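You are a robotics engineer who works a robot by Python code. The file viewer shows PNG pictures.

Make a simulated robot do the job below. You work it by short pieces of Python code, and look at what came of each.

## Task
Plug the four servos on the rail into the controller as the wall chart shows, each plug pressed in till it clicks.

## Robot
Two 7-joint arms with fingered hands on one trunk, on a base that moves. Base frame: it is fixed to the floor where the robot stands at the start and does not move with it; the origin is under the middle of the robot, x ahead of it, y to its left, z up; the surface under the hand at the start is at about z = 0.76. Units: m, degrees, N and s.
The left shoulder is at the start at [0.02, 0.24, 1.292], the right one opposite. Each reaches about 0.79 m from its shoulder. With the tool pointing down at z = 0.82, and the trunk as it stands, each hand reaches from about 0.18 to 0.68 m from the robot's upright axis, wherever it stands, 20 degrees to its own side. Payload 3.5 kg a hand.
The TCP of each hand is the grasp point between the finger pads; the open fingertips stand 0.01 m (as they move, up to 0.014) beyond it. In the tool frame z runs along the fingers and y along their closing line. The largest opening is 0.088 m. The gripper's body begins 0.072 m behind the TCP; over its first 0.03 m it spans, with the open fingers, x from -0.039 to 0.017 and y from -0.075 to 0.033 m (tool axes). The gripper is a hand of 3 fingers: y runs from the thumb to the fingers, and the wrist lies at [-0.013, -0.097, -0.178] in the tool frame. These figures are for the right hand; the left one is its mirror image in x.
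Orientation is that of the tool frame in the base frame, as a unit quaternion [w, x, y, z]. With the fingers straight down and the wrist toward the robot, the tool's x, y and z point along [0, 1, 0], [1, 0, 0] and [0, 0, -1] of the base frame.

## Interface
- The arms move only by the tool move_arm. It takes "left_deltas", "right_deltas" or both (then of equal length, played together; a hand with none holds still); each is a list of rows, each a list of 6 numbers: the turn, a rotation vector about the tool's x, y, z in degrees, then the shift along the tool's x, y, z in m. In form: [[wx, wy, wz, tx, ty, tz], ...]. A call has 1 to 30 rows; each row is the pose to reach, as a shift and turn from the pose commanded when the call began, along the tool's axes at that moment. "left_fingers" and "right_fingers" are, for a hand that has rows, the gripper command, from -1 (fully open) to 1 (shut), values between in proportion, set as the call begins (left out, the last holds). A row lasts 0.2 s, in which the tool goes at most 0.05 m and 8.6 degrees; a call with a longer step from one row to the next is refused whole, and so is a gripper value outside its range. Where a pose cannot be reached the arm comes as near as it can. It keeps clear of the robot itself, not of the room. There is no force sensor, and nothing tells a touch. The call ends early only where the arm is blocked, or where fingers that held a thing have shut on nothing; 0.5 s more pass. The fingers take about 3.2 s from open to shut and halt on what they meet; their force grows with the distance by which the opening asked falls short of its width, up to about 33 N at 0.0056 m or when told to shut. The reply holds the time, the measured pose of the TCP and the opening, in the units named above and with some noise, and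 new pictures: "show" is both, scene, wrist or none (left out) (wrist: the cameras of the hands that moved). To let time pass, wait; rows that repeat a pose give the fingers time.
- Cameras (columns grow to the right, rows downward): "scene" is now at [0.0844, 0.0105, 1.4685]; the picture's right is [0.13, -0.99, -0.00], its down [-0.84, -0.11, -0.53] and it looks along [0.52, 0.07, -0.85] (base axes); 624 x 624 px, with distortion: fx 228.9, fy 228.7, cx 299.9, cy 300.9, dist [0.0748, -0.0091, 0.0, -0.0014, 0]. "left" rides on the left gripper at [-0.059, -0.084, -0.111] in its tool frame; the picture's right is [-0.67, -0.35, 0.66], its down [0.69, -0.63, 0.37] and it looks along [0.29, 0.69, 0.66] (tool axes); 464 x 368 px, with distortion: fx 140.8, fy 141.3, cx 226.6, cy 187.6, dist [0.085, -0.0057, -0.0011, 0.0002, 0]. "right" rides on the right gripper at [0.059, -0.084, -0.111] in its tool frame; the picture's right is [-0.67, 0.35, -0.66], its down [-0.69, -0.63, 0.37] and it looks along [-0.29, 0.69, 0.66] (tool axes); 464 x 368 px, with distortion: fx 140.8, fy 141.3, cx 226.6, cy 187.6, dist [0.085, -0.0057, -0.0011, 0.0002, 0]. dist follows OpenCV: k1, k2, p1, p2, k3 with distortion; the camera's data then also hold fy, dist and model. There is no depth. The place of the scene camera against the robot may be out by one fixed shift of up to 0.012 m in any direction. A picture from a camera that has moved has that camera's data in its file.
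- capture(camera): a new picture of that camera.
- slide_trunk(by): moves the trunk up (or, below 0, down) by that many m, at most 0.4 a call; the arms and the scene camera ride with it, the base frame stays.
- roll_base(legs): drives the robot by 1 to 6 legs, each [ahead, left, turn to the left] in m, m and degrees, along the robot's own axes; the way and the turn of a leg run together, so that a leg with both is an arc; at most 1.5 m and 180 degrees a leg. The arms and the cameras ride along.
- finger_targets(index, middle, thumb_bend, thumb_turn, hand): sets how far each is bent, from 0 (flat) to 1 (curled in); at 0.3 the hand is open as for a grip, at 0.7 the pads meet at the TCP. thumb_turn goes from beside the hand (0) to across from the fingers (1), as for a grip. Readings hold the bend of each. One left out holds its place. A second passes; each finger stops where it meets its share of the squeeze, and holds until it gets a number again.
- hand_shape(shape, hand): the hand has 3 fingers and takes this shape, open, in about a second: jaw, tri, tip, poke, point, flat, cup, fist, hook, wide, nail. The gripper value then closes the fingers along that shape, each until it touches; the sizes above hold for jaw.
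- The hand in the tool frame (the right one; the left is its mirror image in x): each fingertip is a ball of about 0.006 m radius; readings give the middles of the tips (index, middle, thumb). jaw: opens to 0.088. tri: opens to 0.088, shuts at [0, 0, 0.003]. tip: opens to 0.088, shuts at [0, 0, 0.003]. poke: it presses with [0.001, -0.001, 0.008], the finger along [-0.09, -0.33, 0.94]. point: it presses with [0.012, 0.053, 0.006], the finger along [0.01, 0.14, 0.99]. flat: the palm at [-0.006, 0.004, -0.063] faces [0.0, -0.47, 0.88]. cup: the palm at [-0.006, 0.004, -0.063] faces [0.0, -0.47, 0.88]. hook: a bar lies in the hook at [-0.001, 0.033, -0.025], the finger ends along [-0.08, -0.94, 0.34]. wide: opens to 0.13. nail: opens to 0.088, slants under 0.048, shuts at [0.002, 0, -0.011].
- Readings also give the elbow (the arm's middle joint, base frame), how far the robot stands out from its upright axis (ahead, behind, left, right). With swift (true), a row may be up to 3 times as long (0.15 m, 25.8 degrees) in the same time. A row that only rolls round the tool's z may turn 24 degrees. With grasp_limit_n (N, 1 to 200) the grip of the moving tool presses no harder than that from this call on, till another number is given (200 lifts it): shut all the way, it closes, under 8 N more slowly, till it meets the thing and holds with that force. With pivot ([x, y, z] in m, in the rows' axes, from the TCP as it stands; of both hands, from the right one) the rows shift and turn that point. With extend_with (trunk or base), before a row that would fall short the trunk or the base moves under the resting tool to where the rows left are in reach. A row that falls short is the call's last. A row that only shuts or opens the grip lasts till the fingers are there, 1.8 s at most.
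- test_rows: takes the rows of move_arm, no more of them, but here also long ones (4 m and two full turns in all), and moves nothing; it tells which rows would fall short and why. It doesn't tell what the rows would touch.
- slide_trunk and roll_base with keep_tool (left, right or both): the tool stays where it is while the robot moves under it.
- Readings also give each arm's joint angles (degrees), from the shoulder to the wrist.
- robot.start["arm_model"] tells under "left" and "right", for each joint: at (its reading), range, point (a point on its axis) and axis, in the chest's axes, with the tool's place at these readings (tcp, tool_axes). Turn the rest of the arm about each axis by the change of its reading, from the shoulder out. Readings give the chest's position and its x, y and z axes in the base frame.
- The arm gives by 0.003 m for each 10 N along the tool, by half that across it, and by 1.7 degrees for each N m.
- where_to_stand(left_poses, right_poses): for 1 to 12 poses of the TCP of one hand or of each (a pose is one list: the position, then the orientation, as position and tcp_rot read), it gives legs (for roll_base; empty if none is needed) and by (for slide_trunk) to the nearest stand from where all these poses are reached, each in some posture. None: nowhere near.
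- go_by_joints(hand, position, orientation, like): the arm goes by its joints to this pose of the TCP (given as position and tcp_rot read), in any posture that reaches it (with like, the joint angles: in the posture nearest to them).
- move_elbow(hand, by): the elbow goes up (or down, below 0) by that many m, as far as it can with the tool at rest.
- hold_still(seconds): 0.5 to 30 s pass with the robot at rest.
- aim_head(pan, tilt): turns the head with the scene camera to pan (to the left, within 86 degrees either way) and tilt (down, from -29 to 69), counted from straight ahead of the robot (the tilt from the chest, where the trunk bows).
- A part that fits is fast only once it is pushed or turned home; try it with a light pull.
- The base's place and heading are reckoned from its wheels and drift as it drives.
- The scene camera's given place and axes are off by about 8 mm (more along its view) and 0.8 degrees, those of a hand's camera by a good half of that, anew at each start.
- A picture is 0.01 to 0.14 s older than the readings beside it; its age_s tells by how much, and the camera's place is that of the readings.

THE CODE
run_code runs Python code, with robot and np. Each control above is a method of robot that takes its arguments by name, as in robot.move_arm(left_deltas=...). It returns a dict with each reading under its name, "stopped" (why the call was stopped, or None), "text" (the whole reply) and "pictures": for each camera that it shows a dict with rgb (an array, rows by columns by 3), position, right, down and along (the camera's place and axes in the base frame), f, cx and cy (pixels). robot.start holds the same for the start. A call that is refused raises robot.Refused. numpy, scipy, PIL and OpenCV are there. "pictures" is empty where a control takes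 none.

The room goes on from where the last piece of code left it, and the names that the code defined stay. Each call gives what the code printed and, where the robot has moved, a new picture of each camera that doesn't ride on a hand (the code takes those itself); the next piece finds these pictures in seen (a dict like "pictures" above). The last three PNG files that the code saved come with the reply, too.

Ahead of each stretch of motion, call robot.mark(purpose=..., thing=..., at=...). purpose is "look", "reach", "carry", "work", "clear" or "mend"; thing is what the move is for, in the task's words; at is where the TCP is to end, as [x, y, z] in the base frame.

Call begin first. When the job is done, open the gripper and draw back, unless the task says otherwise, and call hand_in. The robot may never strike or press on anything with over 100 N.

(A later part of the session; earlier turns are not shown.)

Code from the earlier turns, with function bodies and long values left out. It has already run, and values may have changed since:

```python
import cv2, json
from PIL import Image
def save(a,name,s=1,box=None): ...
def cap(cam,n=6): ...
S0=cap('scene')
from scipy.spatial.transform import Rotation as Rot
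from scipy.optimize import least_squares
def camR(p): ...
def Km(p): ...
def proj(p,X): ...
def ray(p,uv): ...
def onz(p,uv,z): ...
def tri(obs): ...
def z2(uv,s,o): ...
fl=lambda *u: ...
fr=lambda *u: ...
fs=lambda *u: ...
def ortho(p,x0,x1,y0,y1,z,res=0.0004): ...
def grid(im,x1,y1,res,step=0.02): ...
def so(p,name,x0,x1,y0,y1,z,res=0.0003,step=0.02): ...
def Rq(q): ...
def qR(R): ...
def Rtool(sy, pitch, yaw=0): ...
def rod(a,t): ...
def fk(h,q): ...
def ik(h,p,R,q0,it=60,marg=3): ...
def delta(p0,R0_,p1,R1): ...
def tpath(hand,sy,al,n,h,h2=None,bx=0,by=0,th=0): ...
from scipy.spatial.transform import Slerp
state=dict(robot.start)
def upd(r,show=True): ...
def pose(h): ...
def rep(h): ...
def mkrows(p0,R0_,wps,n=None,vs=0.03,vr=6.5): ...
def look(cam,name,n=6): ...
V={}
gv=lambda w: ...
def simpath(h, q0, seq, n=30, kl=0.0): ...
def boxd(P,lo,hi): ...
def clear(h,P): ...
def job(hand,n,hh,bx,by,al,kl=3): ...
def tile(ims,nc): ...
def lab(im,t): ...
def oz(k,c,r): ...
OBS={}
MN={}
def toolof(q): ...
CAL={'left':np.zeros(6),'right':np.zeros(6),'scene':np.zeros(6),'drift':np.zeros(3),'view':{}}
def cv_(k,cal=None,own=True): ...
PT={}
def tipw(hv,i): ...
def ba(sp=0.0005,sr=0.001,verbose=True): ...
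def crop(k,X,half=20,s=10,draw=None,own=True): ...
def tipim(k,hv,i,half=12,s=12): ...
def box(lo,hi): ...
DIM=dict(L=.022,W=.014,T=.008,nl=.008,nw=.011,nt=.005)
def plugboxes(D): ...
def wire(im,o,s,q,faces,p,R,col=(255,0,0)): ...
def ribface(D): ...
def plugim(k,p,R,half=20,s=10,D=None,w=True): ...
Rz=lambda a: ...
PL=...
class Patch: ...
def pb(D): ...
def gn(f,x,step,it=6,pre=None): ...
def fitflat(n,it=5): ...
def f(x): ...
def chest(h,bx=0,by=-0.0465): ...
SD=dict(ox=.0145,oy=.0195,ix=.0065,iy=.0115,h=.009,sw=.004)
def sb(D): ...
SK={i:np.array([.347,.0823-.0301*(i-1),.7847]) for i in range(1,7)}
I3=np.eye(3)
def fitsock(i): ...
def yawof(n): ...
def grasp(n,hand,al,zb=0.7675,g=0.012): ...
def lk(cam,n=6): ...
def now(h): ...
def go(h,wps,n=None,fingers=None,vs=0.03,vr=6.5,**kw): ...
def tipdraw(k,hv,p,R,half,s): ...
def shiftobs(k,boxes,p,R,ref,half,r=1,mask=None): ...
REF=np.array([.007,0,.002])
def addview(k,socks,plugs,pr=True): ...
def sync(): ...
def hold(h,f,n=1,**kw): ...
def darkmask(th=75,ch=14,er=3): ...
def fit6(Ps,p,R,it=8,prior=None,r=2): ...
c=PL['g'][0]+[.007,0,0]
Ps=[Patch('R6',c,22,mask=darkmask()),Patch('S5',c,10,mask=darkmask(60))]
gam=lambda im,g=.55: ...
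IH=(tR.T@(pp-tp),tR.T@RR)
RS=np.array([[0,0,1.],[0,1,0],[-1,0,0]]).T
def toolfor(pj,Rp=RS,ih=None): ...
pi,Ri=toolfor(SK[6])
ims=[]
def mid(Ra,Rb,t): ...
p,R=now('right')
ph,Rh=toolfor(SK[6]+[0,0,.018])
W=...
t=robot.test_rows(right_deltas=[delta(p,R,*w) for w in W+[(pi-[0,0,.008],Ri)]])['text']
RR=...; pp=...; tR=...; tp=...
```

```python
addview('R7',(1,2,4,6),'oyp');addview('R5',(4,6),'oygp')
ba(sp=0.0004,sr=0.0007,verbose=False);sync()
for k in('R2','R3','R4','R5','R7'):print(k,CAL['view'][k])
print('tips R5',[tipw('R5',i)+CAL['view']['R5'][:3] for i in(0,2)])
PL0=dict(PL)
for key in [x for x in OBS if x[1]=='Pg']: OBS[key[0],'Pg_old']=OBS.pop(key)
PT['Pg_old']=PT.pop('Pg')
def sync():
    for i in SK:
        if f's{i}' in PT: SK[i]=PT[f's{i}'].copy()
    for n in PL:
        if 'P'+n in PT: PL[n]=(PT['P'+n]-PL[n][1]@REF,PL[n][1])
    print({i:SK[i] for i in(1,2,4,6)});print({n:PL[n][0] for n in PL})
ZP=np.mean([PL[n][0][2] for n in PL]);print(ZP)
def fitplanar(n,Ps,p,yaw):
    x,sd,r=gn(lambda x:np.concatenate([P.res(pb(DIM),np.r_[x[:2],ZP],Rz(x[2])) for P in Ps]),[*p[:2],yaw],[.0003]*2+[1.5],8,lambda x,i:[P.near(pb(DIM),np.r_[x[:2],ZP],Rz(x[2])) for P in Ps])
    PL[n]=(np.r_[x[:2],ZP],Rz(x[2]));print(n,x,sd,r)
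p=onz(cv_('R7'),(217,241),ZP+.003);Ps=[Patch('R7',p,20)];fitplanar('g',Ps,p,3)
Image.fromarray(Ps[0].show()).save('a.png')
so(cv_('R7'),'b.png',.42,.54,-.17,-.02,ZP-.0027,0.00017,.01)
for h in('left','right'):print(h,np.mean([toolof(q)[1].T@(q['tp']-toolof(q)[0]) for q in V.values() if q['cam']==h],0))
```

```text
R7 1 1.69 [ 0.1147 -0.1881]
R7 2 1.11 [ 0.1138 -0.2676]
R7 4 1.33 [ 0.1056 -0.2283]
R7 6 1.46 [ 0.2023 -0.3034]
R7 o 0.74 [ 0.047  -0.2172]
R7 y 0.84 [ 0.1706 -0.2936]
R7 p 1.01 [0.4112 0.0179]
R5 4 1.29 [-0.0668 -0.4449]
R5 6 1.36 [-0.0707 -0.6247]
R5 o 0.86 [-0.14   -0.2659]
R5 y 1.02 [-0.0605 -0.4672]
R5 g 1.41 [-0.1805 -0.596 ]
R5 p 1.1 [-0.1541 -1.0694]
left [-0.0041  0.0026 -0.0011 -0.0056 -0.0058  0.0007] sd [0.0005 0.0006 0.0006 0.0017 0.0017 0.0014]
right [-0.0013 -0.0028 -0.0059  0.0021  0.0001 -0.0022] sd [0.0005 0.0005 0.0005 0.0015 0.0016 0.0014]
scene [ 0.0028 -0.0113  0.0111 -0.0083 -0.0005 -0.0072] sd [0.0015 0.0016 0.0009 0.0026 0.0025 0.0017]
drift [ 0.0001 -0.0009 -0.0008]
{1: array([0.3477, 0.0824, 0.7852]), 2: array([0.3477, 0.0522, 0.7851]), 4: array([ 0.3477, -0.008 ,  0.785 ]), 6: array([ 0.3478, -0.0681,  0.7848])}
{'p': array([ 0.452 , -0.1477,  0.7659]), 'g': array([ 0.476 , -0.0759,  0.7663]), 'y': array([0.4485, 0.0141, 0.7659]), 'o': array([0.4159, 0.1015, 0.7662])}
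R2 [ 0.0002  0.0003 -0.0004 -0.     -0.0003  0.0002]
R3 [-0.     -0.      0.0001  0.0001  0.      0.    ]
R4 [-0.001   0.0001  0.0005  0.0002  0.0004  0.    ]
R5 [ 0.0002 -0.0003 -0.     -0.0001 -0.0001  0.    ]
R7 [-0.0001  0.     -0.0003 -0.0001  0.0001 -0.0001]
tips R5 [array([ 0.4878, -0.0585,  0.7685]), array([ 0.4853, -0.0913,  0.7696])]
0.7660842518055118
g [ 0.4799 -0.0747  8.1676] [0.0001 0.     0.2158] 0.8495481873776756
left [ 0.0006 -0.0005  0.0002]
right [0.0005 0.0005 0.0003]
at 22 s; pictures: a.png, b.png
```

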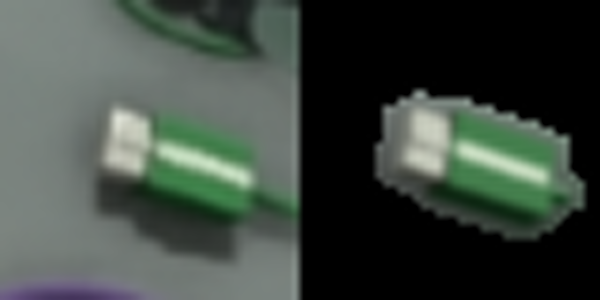

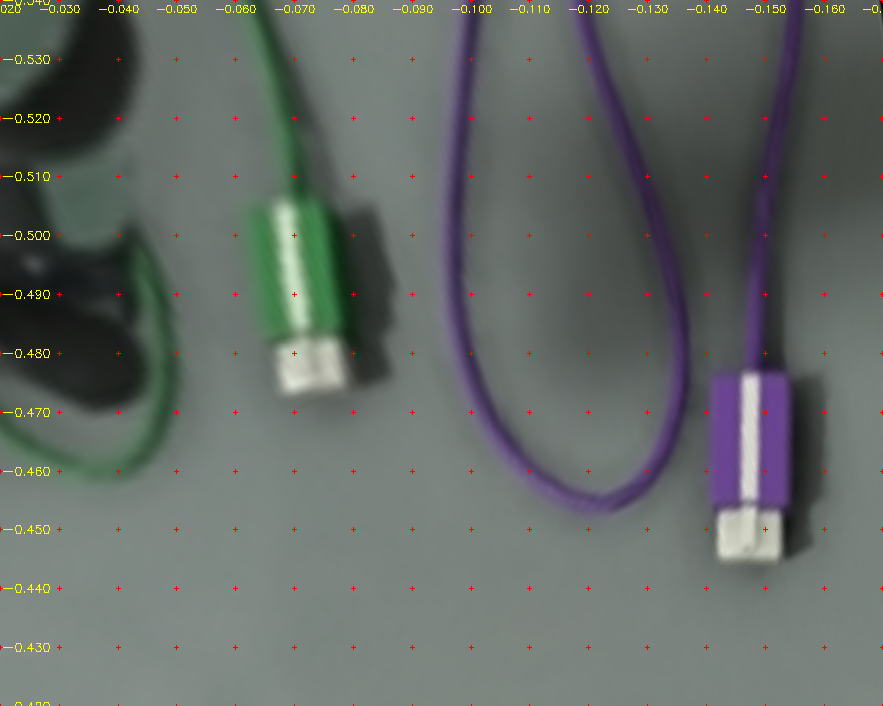

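```python
def regist(k,socks=(),plugs='',pr=True):
    # place of this view from known landmarks; small prior on the reading
    CAL['view'].pop(k,None);X=[];U=[]
    for i in socks: X.append(SK[i]);U.append(shiftobs(k,sb(SD),SK[i],I3,np.zeros(3),20)[0])
    for n in plugs: X.append(PL[n][0]+PL[n][1]@REF);U.append(shiftobs(k,pb(DIM),*PL[n],REF,28,2)[0])
    sg=np.r_[[.0006]*3,[.0012]*3]
    def f(w):
        CAL['view'][k]=w;return np.r_[((proj(cv_(k),X)-U)/.15).ravel(),w/sg]
    s=least_squares(f,np.zeros(6),x_scale=.001,loss='soft_l1');CAL['view'][k]=s.x
    if pr:print(k,'reg',s.x*1000,'res',f(s.x)[:-6].round(1))
def tool(k):
    p,R=toolof(V[k]);w=CAL['view'].get(k,np.zeros(6));D=cv2.Rodrigues(w[3:])[0];c=V[k]['position']
    return c+w[:3]+D@(p-c),D@R
def tips(k): p,R=tool(k);return [p+R@V[k]['tips'][i] for i in(0,2)]
def gof(h,frm,wps,n=None,fingers=None,vs=0.03,vr=6.5,**kw):
    rows=mkrows(*frm,wps,n,vs,vr);a={h+'_deltas':rows}
    if fingers is not None:a[h+'_fingers']=fingers
    r=upd(robot.move_arm(**a,**kw));p,R=now(h)
    print(h,len(rows),'rows; at',p,'err mm',(p-wps[-1][0])*1000,'deg',np.degrees(Rot.from_matrix(R@wps[-1][1].T).as_rotvec()));rep(h);return r
def grasp(n,hand,al,zb=0.7657,g=0.012,dy=4):
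    sy=1 if hand=='right' else -1
    R=Rtool(sy,-al,yawof(n)-sy*dy);c=PL[n][0]+PL[n][1]@[g,0,0];c[2]=zb
    return c-R@[0,0,.0028],R
pg,Rg=grasp('g','right',29)
robot.mark(purpose='mend',thing='plug of the elbow servo, slipped: grip it lower',at=[float(v) for v in pg])
upd(robot.slide_trunk(by=-0.025));print(state['stands out'],state['left_elbow'],state['right_position'])
p,R=now('right')
go('right',[(pg+[0,0,.014],Rg)],n=6,fingers=gv(0.021),grasp_limit_n=15)
k=lk('right');regist(k,(4,6),'oyp')
Ps=[Patch('R7',PL['g'][0],20),Patch(k,PL['g'][0],24,mask=darkmask(70,10,2))];fitplanar('g',Ps,PL['g'][0],yawof('g'))
Image.fromarray(tipdraw(k,k,*PL['g'],30,10)).save('a.png')
print('tips in plug frame',[PL['g'][1].T@(t-PL['g'][0]) for t in tips(k)])
```

```text
[0.609, 0.23, 0.448, 0.422] [0.3031, 0.323, 1.0158] [0.4557, -0.0724, 0.7984]
right 6 rows; at [ 0.4952 -0.0708  0.7807] err mm [ 2.0909  2.0636 -1.4444] deg [ 0.1419 -0.113   0.1313]
right position=[0.4939, -0.0707, 0.7807] tcp_rot=[-0.252, -0.037, 0.967, -0.008] finger_gap=0.0218 bend=[0.59, 0.93, 0.59, 1.0] fingertips=[[0.0013, 0.0171, 0.0041], [-0.0066, -0.0035, -0.0406], [-0.0018, -0.0167, 0.0011]] joint angles=[69.3, 12.6, -49.5, 31.2, 133.8, -105.5, -30.7] elbow=[0.3431, -0.2651, 1.0156] chest [0.0157, -0.0455, 1.1482] t 24.4
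R8 reg [-0.3579 -0.0587  0.0194  0.1816  0.1064  0.421 ] res [ 0.3 -0.2  0.1  0.3 -0.2 -0.1 -0.6 -0.6 -0.   0.1]
g [ 0.4799 -0.0746  8.1791] [0.     0.     0.1688] 0.9288897032703697
tips in plug frame [array([0.0133, 0.0189, 0.0117]), array([ 0.0152, -0.0151,  0.0128])]
at 24 s; pictures: scene, a.png
```

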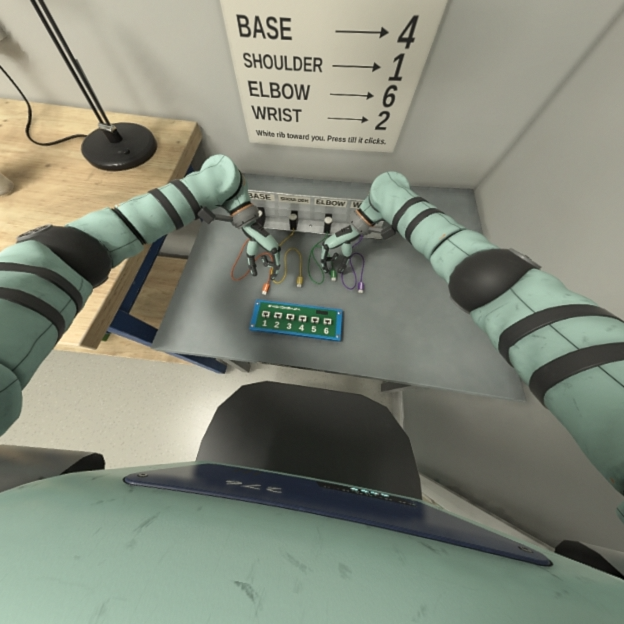

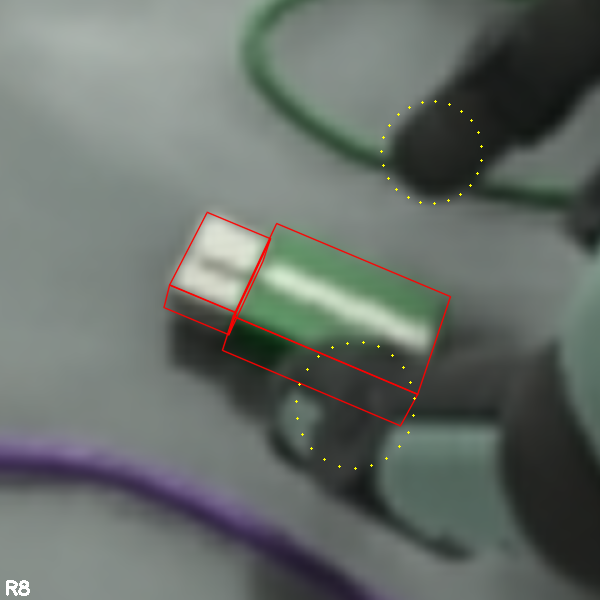

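```python
def descend(h,n,k,tgt=(0.012,0,-0.0005)):
    p,R=tool(k);c=np.mean(tips(k),0);d=PL[n][0]+PL[n][1]@np.array(tgt)-c
    gof(h,(p,R),[(p+d*[1,1,.4],R),(p+d,R)],n=4)
    return p+d
pc=descend('right','g',k)
k1=lk('right');regist(k1,(4,6),'oyp');print('vision err',(tool(k1)[0]-pc)*1000,'tips',[PL['g'][1].T@(t-PL['g'][0]) for t in tips(k1)])
Image.fromarray(tile([tipdraw(k1,k1,*PL['g'],30,10),gam(plugim(k1,*PL['g'],30,10,w=False))],2)).save('a.png')
```

```text
right 4 rows; at [ 0.4932 -0.0739  0.7702] err mm [ 0.3256 -0.8416  2.264 ] deg [-0.1068 -0.1352 -0.0026]
right position=[0.4931, -0.0731, 0.771] tcp_rot=[-0.249, -0.037, 0.968, -0.009] finger_gap=0.0217 bend=[0.6, 0.93, 0.59, 1.0] fingertips=[[0.0008, 0.0159, 0.0042], [-0.0066, -0.0035, -0.0406], [-0.0003, -0.0181, 0.0018]] joint angles=[69.1, 11.4, -49.2, 28.0, 132.9, -105.0, -33.4] elbow=[0.3367, -0.2625, 1.0145] chest [0.0151, -0.0447, 1.1485] t 25.4
R9 reg [-0.0151 -0.1433 -0.3325  0.3787 -0.4136  0.8812] res [-0.7  0.1  0.6  0.4  0.2 -0.3 -0.7 -0.8  0.1  0.2]
vision err [ 0.2887 -0.9444  1.9599] tips [array([0.0115, 0.0148, 0.0006]), array([ 0.0114, -0.0193,  0.0021])]
at 25 s; pictures: scene, a.png
```

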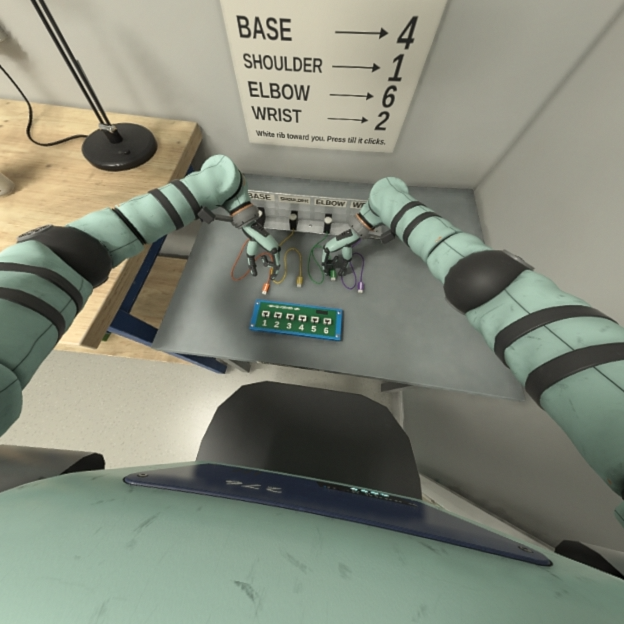

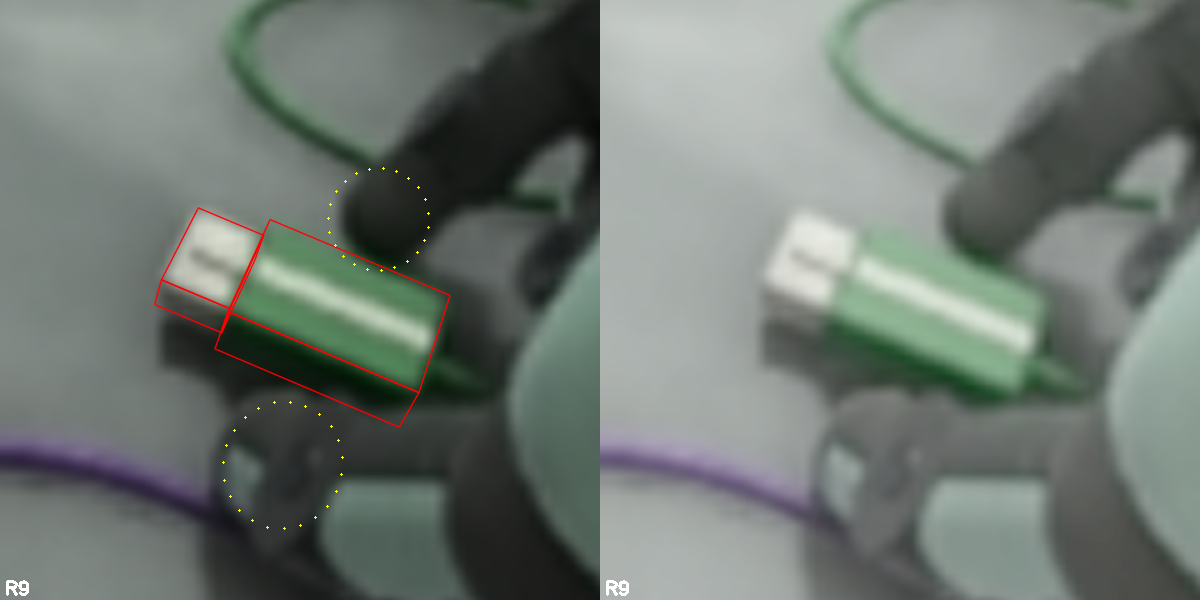

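```python
hold('right',1.0,grasp_limit_n=15)
k=lk('right');s_=lk('scene');regist(k,(4,6),'oyp');regist(s_,(1,2,4,6),'yp')
c=PL['g'][0]+[.007,0,0]
Ps=[Patch(k,c,22,mask=darkmask(70,10,2)),Patch(s_,c,10,mask=darkmask(50,8,1))]
pp,RR=fit6(Ps,*PL['g']);print(pp,Rot.from_matrix(RR).as_euler('xyz',degrees=True))
print([RR.T@(t-pp) for t in tips(k)])
Image.fromarray(tile([tipdraw(k,k,pp,RR,30,10),gam(plugim(k,pp,RR,30,10,w=False)),tipdraw(s_,k,pp,RR,15,20),gam(plugim(s_,pp,RR,15,20,w=False))],2)).save('a.png')
```

```text
right position=[0.4936, -0.0729, 0.7706] tcp_rot=[-0.248, -0.036, 0.968, -0.009] finger_gap=0.0065 bend=[0.68, 0.97, 0.65, 1.0] fingertips=[[0.0007, 0.0077, 0.002], [-0.0068, -0.003, -0.0448], [0.0021, -0.0124, 0.0032]] joint angles=[69.2, 11.3, -49.3, 28.0, 132.8, -105.0, -33.4] elbow=[0.3367, -0.2625, 1.0145] chest [0.0156, -0.0447, 1.1483] t 26.8
R10 reg [-0.0403 -0.1333 -0.3336  0.2419 -0.362   0.6613] res [-0.4  0.1  0.4  0.3  0.3 -0.2 -0.7 -0.8  0.1  0.2]
S7 reg [-0.0287 -0.1378  0.0785 -0.3042 -0.2105  0.2039] res [ 0.   0.3 -0.2  0.2  0.1  0.4  0.3  0.1  0.2 -1.1 -0.4 -0.3]
fit sd [0.0002 0.0001 0.0002 1.2667 1.3221 0.9318] rms 2.02
[ 0.4798 -0.0748  0.7672] [ 3.081  -2.9816  4.0527]
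[array([ 0.0123,  0.0077, -0.0002]), array([ 0.0105, -0.0124,  0.0006])]
at 27 s; pictures: scene, a.png
```

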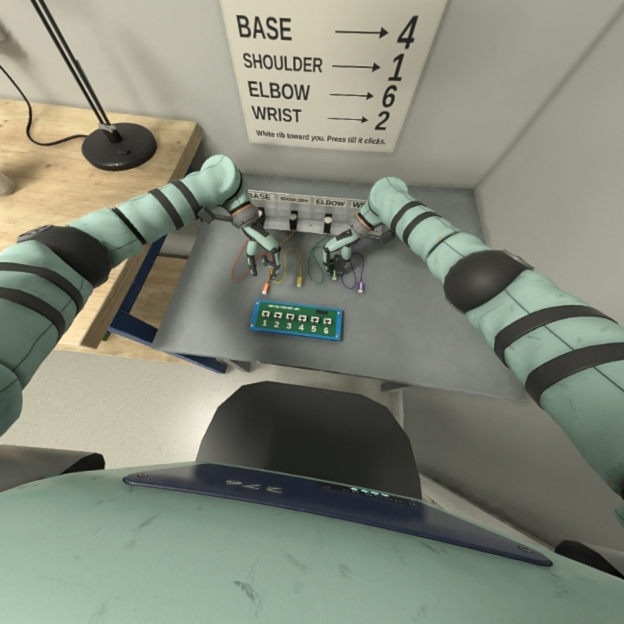

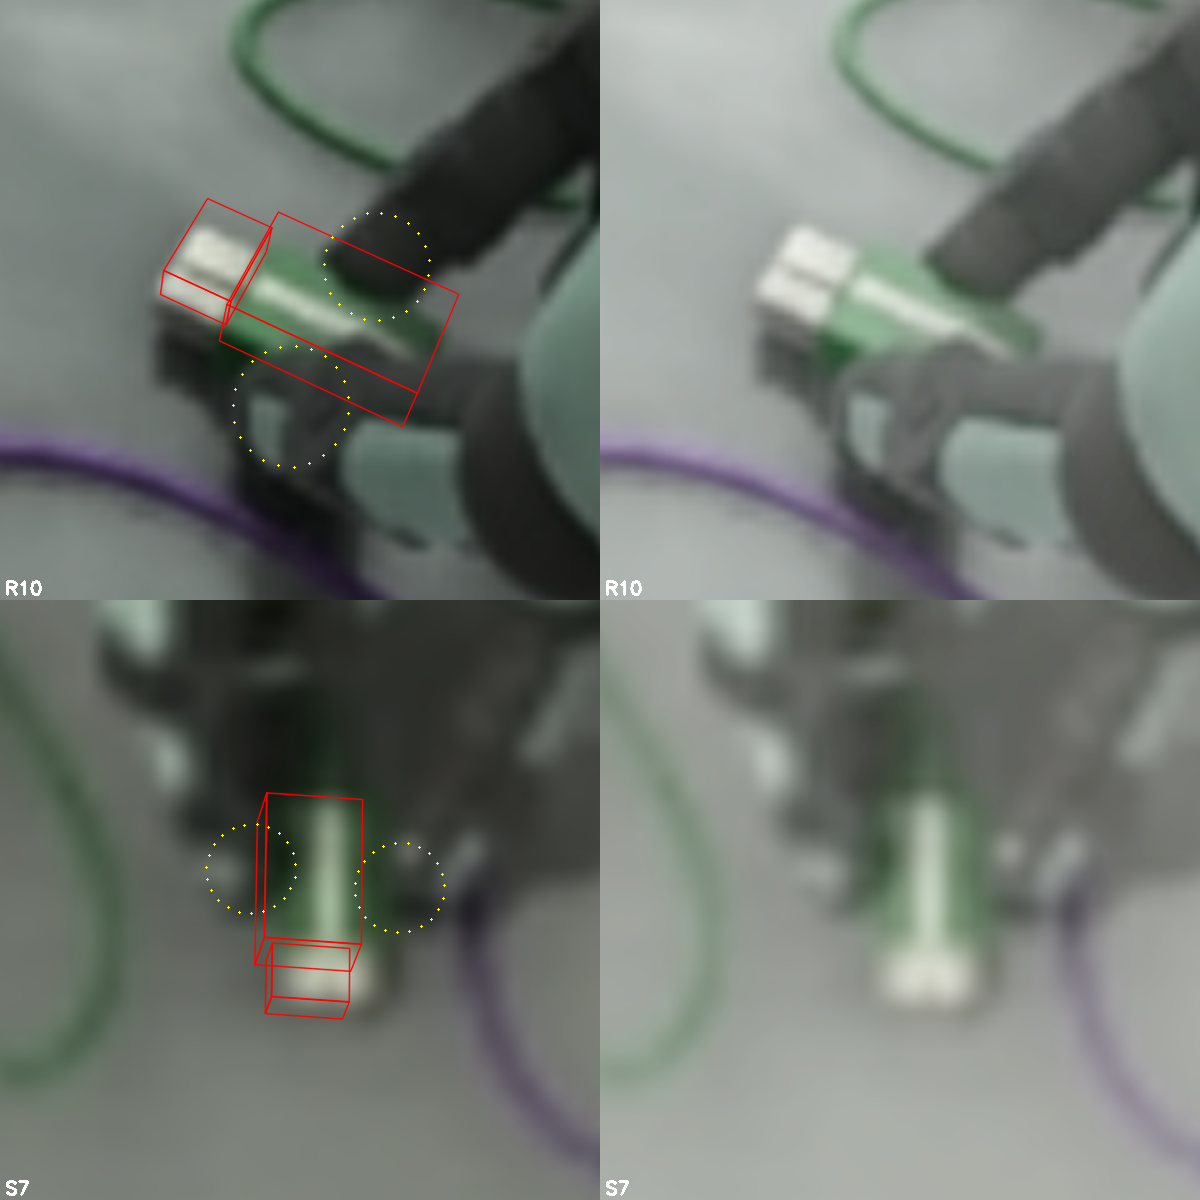

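```python
pp,RR=fit6(Ps,PL['g'][0]+[0,-.0023,0],Rz(2));print(pp,Rot.from_matrix(RR).as_euler('xyz',degrees=True),[RR.T@(t-pp) for t in tips(k)])
tp,tR=tool(k);IH=(tR.T@(pp-tp),tR.T@RR)
pi,Ri=toolfor(SK[6])
robot.mark(purpose='carry',thing='plug of the elbow servo to channel 6',at=[float(v) for v in pi])
gof('right',(tp,tR),[(tp+[0,0,.014],tR)],n=3)
def inhand(h,socks,plugs,extra=(),ssocks=(1,2,4,6),splugs='',name='a.png'):
    global IH
    k=lk(h);s_=lk('scene');regist(k,socks,plugs) if socks else None;regist(s_,ssocks,splugs)
    tp,tR=tool(k);pp,RR=tp+tR@IH[0],tR@IH[1];c=pp+RR@[.007,0,0]
    Ps=[Patch(k,c,24,mask=darkmask(70,10,2)),Patch(s_,c,11,mask=darkmask(50,8,1))]+[Patch(e,c,14,mask=darkmask(60,10,1)) for e in extra]
    pp,RR=fit6(Ps,pp,RR);print('plug',pp,Rot.from_matrix(RR).as_euler('xyz',degrees=True),'tips',[RR.T@(t-pp) for t in tips(k)])
    new=(tR.T@(pp-tp),tR.T@RR);print('change in hand mm',(new[0]-IH[0])*1000,'deg (plug axes)',np.degrees(Rot.from_matrix(IH[1].T@new[1]).as_rotvec()));IH=new
    ims=[tipdraw(k,k,pp,RR,30,8),gam(plugim(k,pp,RR,30,8,w=False),.7)]
    for e in (s_,*extra): ims+=[tipdraw(e,k,pp,RR,20,12),gam(plugim(e,pp,RR,20,12,w=False),.7)]
    Image.fromarray(tile(ims,2)).save(name);return k,s_,pp,RR
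k,s_,pp,RR=inhand('right',(4,6),'oyp',splugs='yp')
```

```text
fit sd [0.0001 0.0002 0.0002 1.2264 1.2144 0.8333] rms 1.56
[ 0.4801 -0.0771  0.7656] [-1.0317 -2.9238  2.4882] [array([0.0119, 0.0104, 0.002 ]), array([ 0.0107, -0.0098,  0.0014])]
right 3 rows; at [ 0.4921 -0.0747  0.7816] err mm [-1.4618 -0.9091 -1.9145] deg [-0.1101  0.0884  0.0055]
right position=[0.4914, -0.0737, 0.7815] tcp_rot=[-0.248, -0.036, 0.968, -0.01] finger_gap=0.0073 bend=[0.67, 1.0, 0.65, 1.0] fingertips=[[0.0011, 0.0084, 0.0038], [-0.0063, -0.002, -0.049], [0.0016, -0.012, 0.0025]] joint angles=[67.7, 14.6, -49.4, 36.1, 133.0, -105.0, -28.5] elbow=[0.3408, -0.2783, 1.0135] chest [0.0158, -0.0467, 1.1477] t 28.3
R11 reg [-0.7878 -0.0468  0.2729  0.2812 -0.0262 -0.2646] res [ 0.3  0.2 -0.3  0.5  0.  -0.3  0.9 -0.3 -0.4 -0.3]
S8 reg [-0.0323 -0.1215  0.0582 -0.2581 -0.1922  0.324 ] res [ 0.1  0.2 -0.1  0.2  0.3  0.3  0.3  0.3 -0.1 -0.8 -0.4 -0.4]
fit sd [0.0001 0.0001 0.0002 1.1009 0.6958 0.4675] rms 1.42
plug [ 0.4783 -0.0782  0.7776] [-1.0094 -5.6546  5.911 ] tips [array([0.0109, 0.0106, 0.0006]), array([ 0.0107, -0.0098,  0.0016])]
change in hand mm [-0.5444 -0.2132  0.151 ] deg (plug axes) [ 0.3661 -2.8839  3.3658]
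at 28 s; pictures: scene, a.png
```

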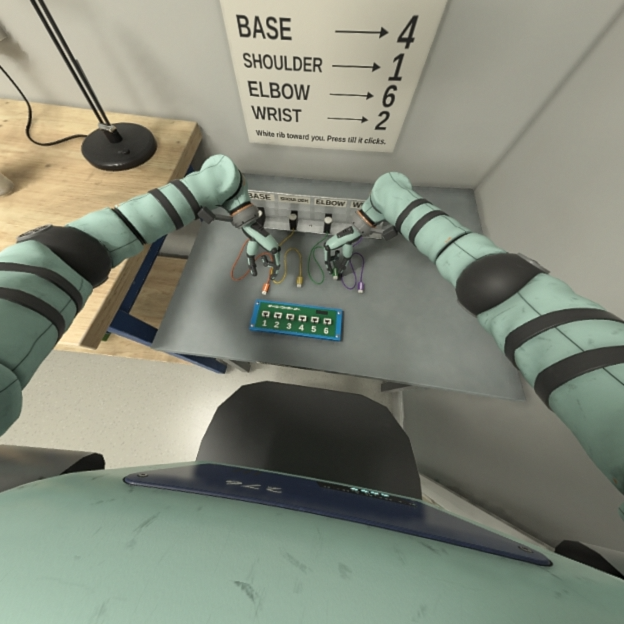

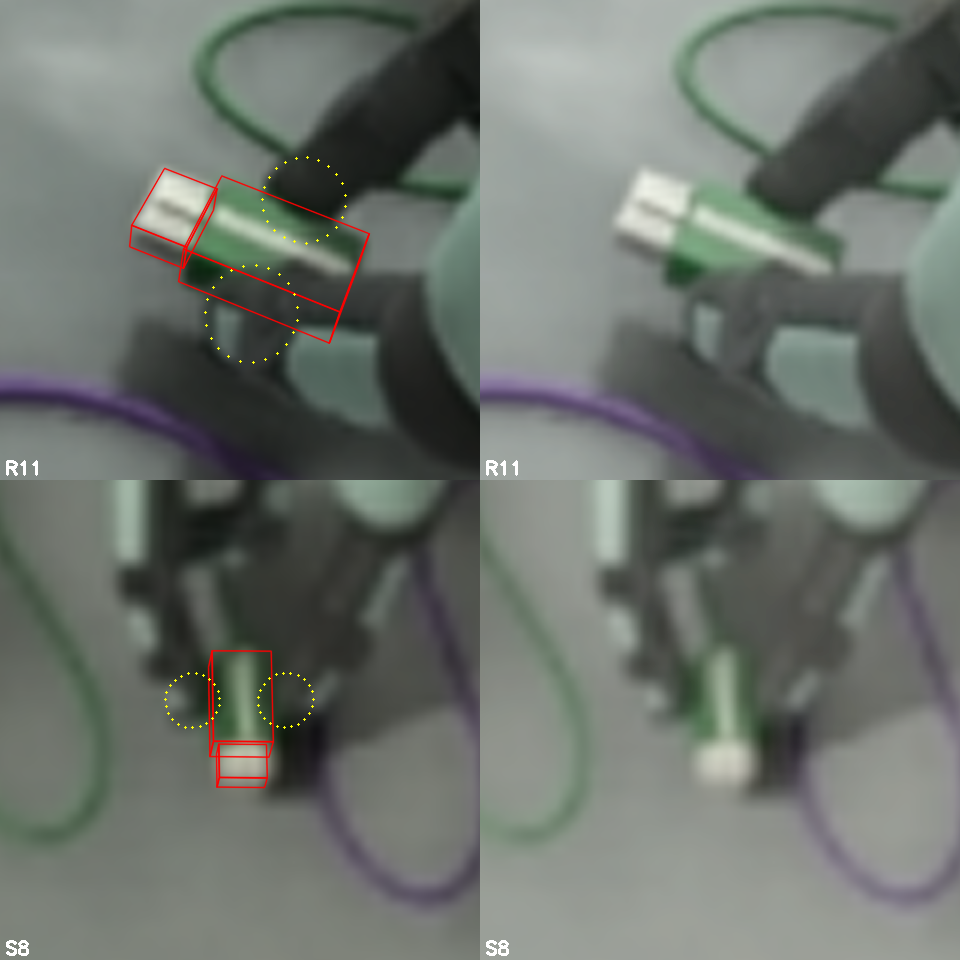

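```python
upd(robot.slide_trunk(by=0.045));rep('right')
p,R=now('right');ph,Rh=toolfor(SK[6]+[0,0,.018]);pi,Ri=toolfor(SK[6])
W=[(np.array([.41,-.07,.835]),mid(R,Rh,.55)),(ph+[.008,0,.012],mid(R,Rh,.95)),(ph,Rh)]
t=robot.test_rows(right_deltas=[delta(p,R,*w) for w in W+[(pi-[0,0,.008],Ri)]])['text'];print(t)
for kl in(1,3,8):
    o=simpath('right',state['right_joint angles'],[(*w,*chest(.095)) for w in [(p,R)]+W],n=10,kl=kl);ey=min(x[2][3][1] for x in o);print([x[2][3].round(3).tolist() for x in o[9::10]],ey,o[-1][0].round())
if t.startswith('every') and ey>-0.415 and state['right_finger_gap']>.004:
    go('right',W[:1],vs=0.015,vr=5.5);print(state['stands out'])
    k,s_,pp,RR=inhand('right',(2,4,6),'oy',splugs='y')
    save(V[k]['rgb'],'r.png',2)
```

```text
right position=[0.4915, -0.0731, 0.8133] tcp_rot=[-0.25, -0.037, 0.967, -0.01] finger_gap=0.0049 bend=[0.65, 1.0, 0.66, 1.0] fingertips=[[0.0004, 0.0099, 0.0033], [-0.0063, -0.002, -0.049], [0.0016, -0.0125, 0.0034]] joint angles=[71.7, 7.4, -50.3, 17.3, 136.1, -107.2, -37.3] elbow=[0.3332, -0.2359, 1.0656] chest [0.0065, -0.0452, 1.1806] t 29.4
every row is in reach
right fingertips at the last pose, as now bent (base frame): [[0.346, -0.056, 0.79], [0.307, -0.068, 0.827], [0.345, -0.077, 0.789]]
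[[0.241, -0.424, 1.003], [0.105, -0.429, 0.931], [0.08, -0.425, 0.925]] -0.43228425386635455 [  9.  32. -57. 122.  -2. -44. -18.]
[[0.237, -0.422, 0.998], [0.101, -0.427, 0.929], [0.076, -0.423, 0.923]] -0.43013486846462623 [  8.  32. -57. 122.  -1. -44. -19.]
[[0.23, -0.418, 0.988], [0.094, -0.423, 0.926], [0.07, -0.42, 0.921]] -0.42612045192035714 [  7.  31. -55. 122.  -0. -43. -22.]
at 29 s; pictures: scene
```

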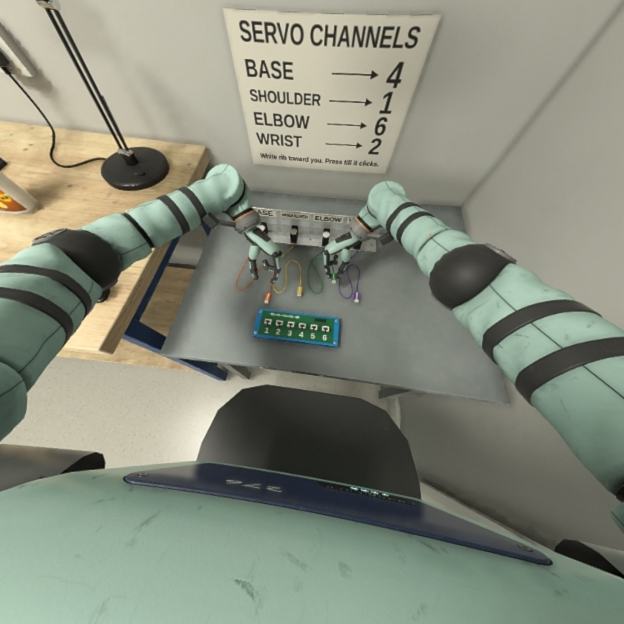

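```python
def bear(obs):
    A=np.zeros((2,2));b=np.zeros(2)
    for q,uv in obs:
        d=ray(q,uv)[:2];d/=np.linalg.norm(d);M=np.eye(2)-np.outer(d,d);A+=M;b+=M@q['position'][:2];print(q['name'],q['position'][:2],d)
    return np.linalg.solve(A,b)
print('corner',bear([(cv_('S1'),(480,203)),(cv_('S1'),(622,27)),(cv_('R0'),(462,136)),(cv_('R0'),(340,179)),(cv_('L1'),(2,148))]))
print('door frame',bear([(cv_('L1'),z2((632,300),2.5,(0,0))),(cv_('L2'),z2((628,200),2.5,(0,0)))]))
for u in((420,455),(470,487),(420,468),(450,487)): print(u,[onz(cv_('S2'),u,z) for z in(0,.1)])
save(gam(V['S2']['rgb']),'a.png',5,(380,340,600,520));save(V['R0']['rgb'],'r.png',3,(150,100,464,368))
k,s_,pp,RR=inhand('right',(2,4,6),'oy',splugs='y',name='b.png')
print(state['text'][:300])
```

```text
S1 [0.1028 0.0093] [ 0.8364 -0.5481]
S1 [0.1028 0.0093] [ 0.8337 -0.5522]
R0 [ 0.3739 -0.127 ] [ 0.8035 -0.5953]
R0 [ 0.3739 -0.127 ] [ 0.7966 -0.6045]
L1 [0.4578 0.179 ] [ 0.5229 -0.8524]
corner [ 0.8737 -0.5   ]
L1 [0.4578 0.179 ] [-0.5623 -0.8269]
L2 [0.4572 0.1785] [-0.5565 -0.8308]
door frame [0.4433 0.1576]
(420, 455) [array([-0.0242, -0.5629,  0.    ]), array([-0.0062, -0.5199,  0.1   ])]
(470, 487) [array([-0.101 , -0.7513,  0.    ]), array([-0.0767, -0.6929,  0.1   ])]
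(420, 468) [array([-0.0711, -0.5595,  0.    ]), array([-0.0492, -0.5168,  0.1   ])]
(450, 487) [array([-0.1152, -0.6734,  0.    ]), array([-0.0898, -0.6214,  0.1   ])]
R12 reg [ 0.3373  0.1555  0.4831  0.5571 -0.0227 -0.6187] res [ 0.7 -0.2 -0.1 -0.1 -0.2  0.2  0.6 -0.  -0.3 -0.1]
S9 reg [ 0.056  -0.1129 -0.0173 -0.3875 -0.0558 -0.0649] res [-0.1  0.7 -0.4 -0.4  0.2  0.2 -0.2 -0.8  0.7  0.3]
fit sd [0.0001 0.0002 0.0003 1.3949 1.3066 0.8607] rms 1.78
plug [ 0.479  -0.0762  0.8079] [-1.3068 -5.5534  3.7462] tips [array([0.0124, 0.0115, 0.0005]), array([ 0.0116, -0.0109,  0.0006])]
change in hand mm [0.9975 1.0808 0.4644] deg (plug axes) [-0.5602  0.1238 -2.231 ]
clock: 29.4
left_position: [0.4274, 0.0983, 0.8625]
left_tcp_rot: [-0.02, 0.951, -0.059, -0.302]
left_finger_gap: 0.0292
left_shape: tip
left_bend: [0.56, 0.93, 0.57, 1.0]
left_fingertips: [[-0.0001, 0.0217, 0.0033], [0.008, -0.0026, -0.0397], [0.0, -0.0223, 0.0033]]
left_joint angles: [57.7, 38.6,
at 29 s; pictures: a.png, r.png, b.png
```

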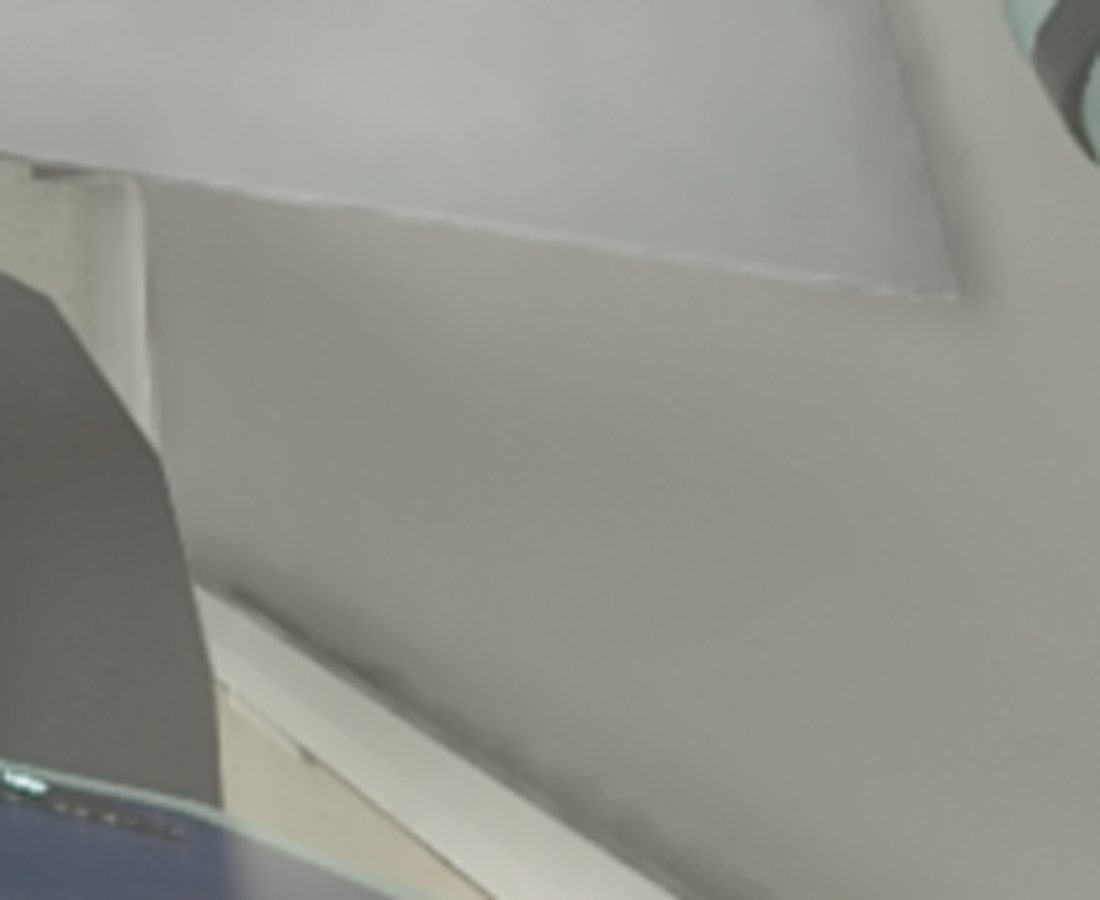

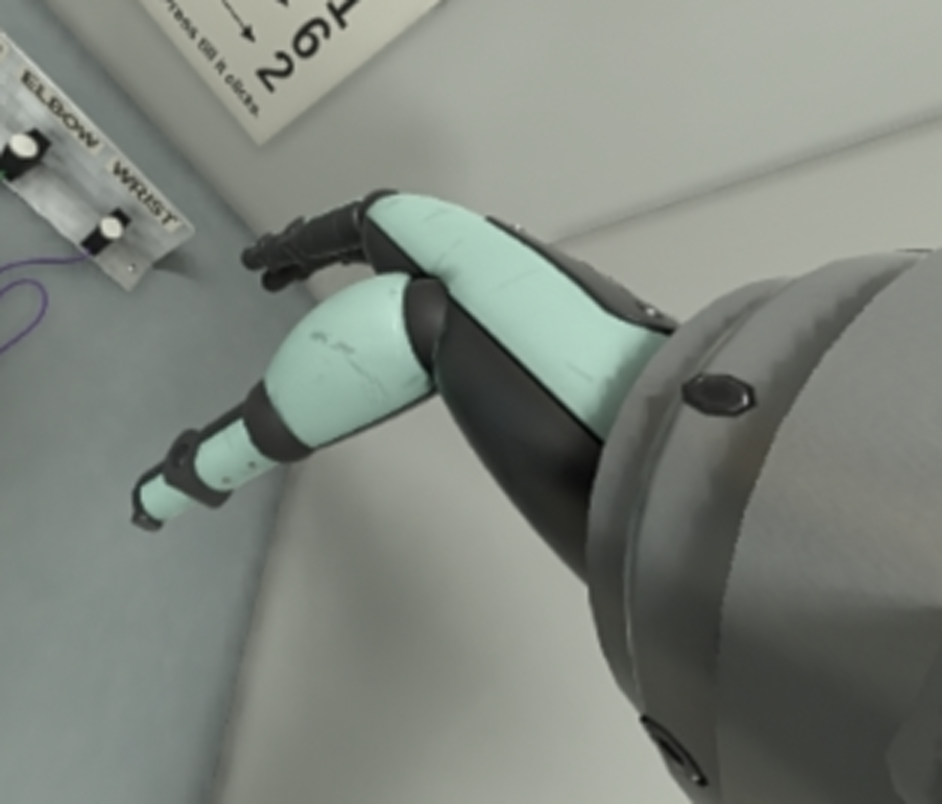

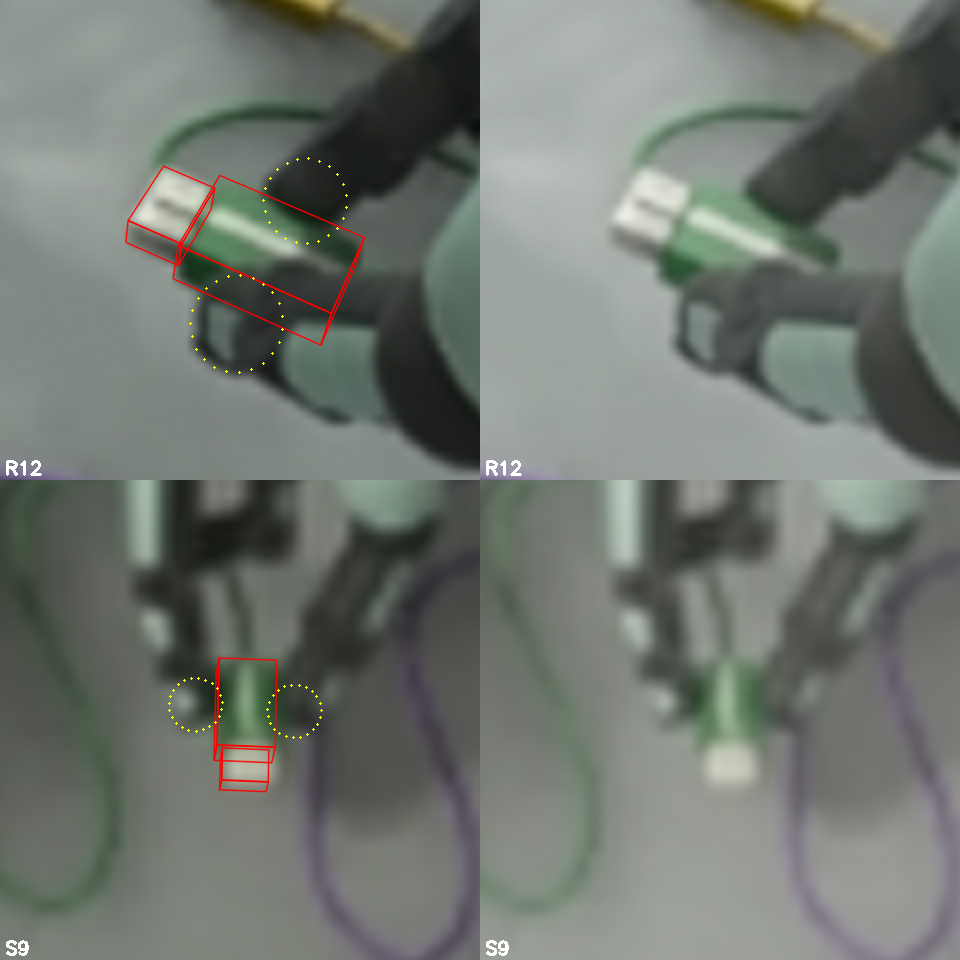

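```python
def chestnow(): return np.array(state['chest position']),np.array(state['chest axes']).T
def simnow(h,W,kl=3,n=10):
    return simpath(h,state[h+'_joint angles'],[(*w,*chestnow()) for w in [now(h)]+W],n=n,kl=kl)
p,R=now('right');ph,Rh=toolfor(SK[6]+[0,0,.018]);pi,Ri=toolfor(SK[6])
W=[(np.array([.466,-.072,.825]),mid(R,Rh,.17))]
o=simnow('right',W);print(o[-1][0].round(),o[-1][2][3])
if o[-1][2][3][1]>-0.39:
    go('right',W,vs=0.015,vr=5.5);print(state['stands out'])
    upd(robot.move_elbow(hand='right',by=-0.06));rep('right');print(state['stands out'])
    p,R=now('right')
    W=[(np.array([.41,-.07,.835]),mid(R,Rh,.45)),(ph+[.008,0,.012],mid(R,Rh,.95)),(ph,Rh)]
    t=robot.test_rows(right_deltas=[delta(p,R,*w) for w in W+[(pi-[0,0,.008],Ri)]])['text'];print(t)
    for kl in(1,3,8):
        o=simnow('right',W,kl);print([x[2][3].round(3).tolist() for x in o[9::10]],min(x[2][3][1] for x in o),o[-1][0].round())
```

```text
[ 57.  25. -50.  68. 117. -90. -24.] [ 0.3086 -0.3452  1.0211]
right 4 rows; at [ 0.4642 -0.0711  0.8276] err mm [-1.7843  0.8668  2.576 ] deg [-0.1777  0.2977 -0.4291]
right position=[0.4634, -0.0707, 0.8274] tcp_rot=[-0.13, -0.031, 0.991, -0.008] finger_gap=0.0052 bend=[0.66, 1.0, 0.66, 1.0] fingertips=[[0.0004, 0.0099, 0.0033], [-0.0069, -0.0018, -0.0497], [0.0016, -0.0125, 0.0034]] joint angles=[58.4, 26.7, -53.1, 69.9, 119.0, -86.8, -23.6] elbow=[0.3108, -0.3533, 1.035] chest [0.0054, -0.046, 1.1799] t 31.2
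[0.61, 0.23, 0.438, 0.381]
right position=[0.4625, -0.0707, 0.8284] tcp_rot=[-0.131, -0.031, 0.991, -0.008] finger_gap=0.0047 bend=[0.66, 1.0, 0.65, 1.0] fingertips=[[0.0008, 0.0082, 0.0041], [-0.0069, -0.0018, -0.0497], [0.0016, -0.0125, 0.0034]] joint angles=[46.7, 9.8, -21.0, 68.7, 102.0, -115.9, -14.9] elbow=[0.2677, -0.2937, 0.9664] chest [0.0052, -0.0458, 1.18] t 32.4
[0.61, 0.23, 0.438, 0.317]
every row is in reach
right fingertips at the last pose, as now bent (base frame): [[0.348, -0.058, 0.787], [0.308, -0.069, 0.824], [0.347, -0.078, 0.787]]
[[0.165, -0.328, 0.901], [0.017, -0.354, 0.884], [0.001, -0.36, 0.887]] -0.36019455532551625 [ -6.  18. -41. 125.  18. -48. -55.]
[[0.171, -0.339, 0.905], [0.03, -0.368, 0.886], [0.015, -0.375, 0.889]] -0.374888576205981 [ -3.  21. -44. 125.  15. -48. -48.]
[[0.185, -0.36, 0.917], [0.054, -0.391, 0.893], [0.041, -0.397, 0.896]] -0.39672461711473517 [  2.  26. -49. 125.  10. -48. -38.]
at 33 s; pictures: scene
```

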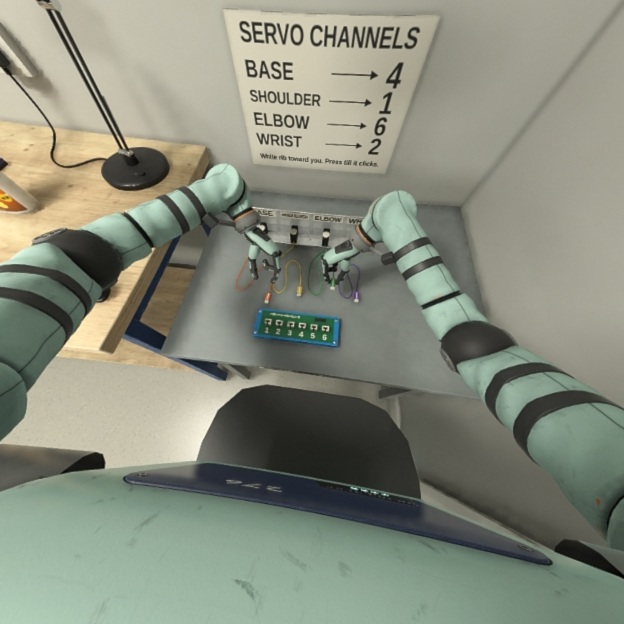

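```python
W0=(np.array([.395,-.07,.833]),mid(R,Rh,.6))
go('right',[W0],vs=0.015,vr=6);print(state['stands out'])
k,s_,pp,RR=inhand('right',(2,4,6),'',splugs='y',name='b.png');kmid=k
if state['right_elbow'][1]>-0.385 and not state['stopped']:
    ph,Rh=toolfor(SK[6]+[0,0,.018]);p,R=tool(k)
    gof('right',(p,R),[(ph+[.008,0,.010],mid(R,Rh,.85)),(ph,Rh)],vs=0.015,vr=6);print(state['stands out'])
    k=lk('right');l_=lk('left');s_=lk('scene')
    tp,tR=tool(k);pp,RR=tp+tR@IH[0],tR@IH[1]
    Image.fromarray(tile([tipdraw(k,k,pp,RR,40,7),tipdraw(s_,k,pp,RR,20,14),tipdraw(l_,k,pp,RR,20,14)],2)).save('a.png');save(V[k]['rgb'],'r.png',2)
```

```text
right 9 rows; at [ 0.3954 -0.0714  0.831 ] err mm [ 0.4393 -1.36   -2.018 ] deg [ 0.1372 -0.0669  0.2796]
right position=[0.3956, -0.0706, 0.8313] tcp_rot=[0.237, -0.023, 0.971, -0.001] finger_gap=0.0061 bend=[0.67, 1.0, 0.65, 1.0] fingertips=[[0.0008, 0.0082, 0.0041], [-0.0069, -0.0018, -0.0497], [0.0011, -0.0126, 0.0033]] joint angles=[15.5, 13.3, -29.4, 117.8, 58.4, -90.1, -32.4] elbow=[0.1194, -0.3369, 0.8899] chest [0.0033, -0.0463, 1.1808] t 34.8
[0.61, 0.23, 0.438, 0.356]
R13 reg [ 1.1989  0.159   0.5179  0.5052 -0.3616 -1.0009] res [ 0.3  1.2  0.5 -0.1 -0.3 -0.2]
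S10 reg [ 0.0051 -0.1347  0.0614 -0.3292 -0.2001 -0.228 ] res [-0.2  0.3  0.   0.   0.1  0.2 -0.3 -0.   0.7 -0.7]
fit sd [0.0002 0.0002 0.0002 0.5645 1.1817 0.9744] rms 1.54
plug [ 0.3928 -0.0733  0.8172] [ -3.8983 -52.0108   9.0592] tips [array([0.012 , 0.0092, 0.0019]), array([ 0.0108, -0.0115,  0.0034])]
change in hand mm [-0.3645 -0.1656  0.2624] deg (plug axes) [3.3658 9.707  4.0428]
right 8 rows; at [ 0.34   -0.0671  0.817 ] err mm [-2.232  -0.0133  0.258 ] deg [-0.1233 -0.116   0.1428]
right position=[0.34, -0.0662, 0.8171] tcp_rot=[0.54, 0.028, 0.841, 0.017] finger_gap=0.006 bend=[0.67, 1.0, 0.65, 1.0] fingertips=[[0.0008, 0.0082, 0.0041], [-0.0069, -0.0018, -0.0497], [0.0019, -0.0122, 0.0031]] joint angles=[-13.1, 15.6, -41.6, 121.4, 3.7, -27.8, -62.0] elbow=[-0.0405, -0.3491, 0.8932] chest [0.0039, -0.0453, 1.1798] t 36.7
[0.61, 0.23, 0.437, 0.369]
at 37 s; pictures: scene, b.png, a.png, r.png
```

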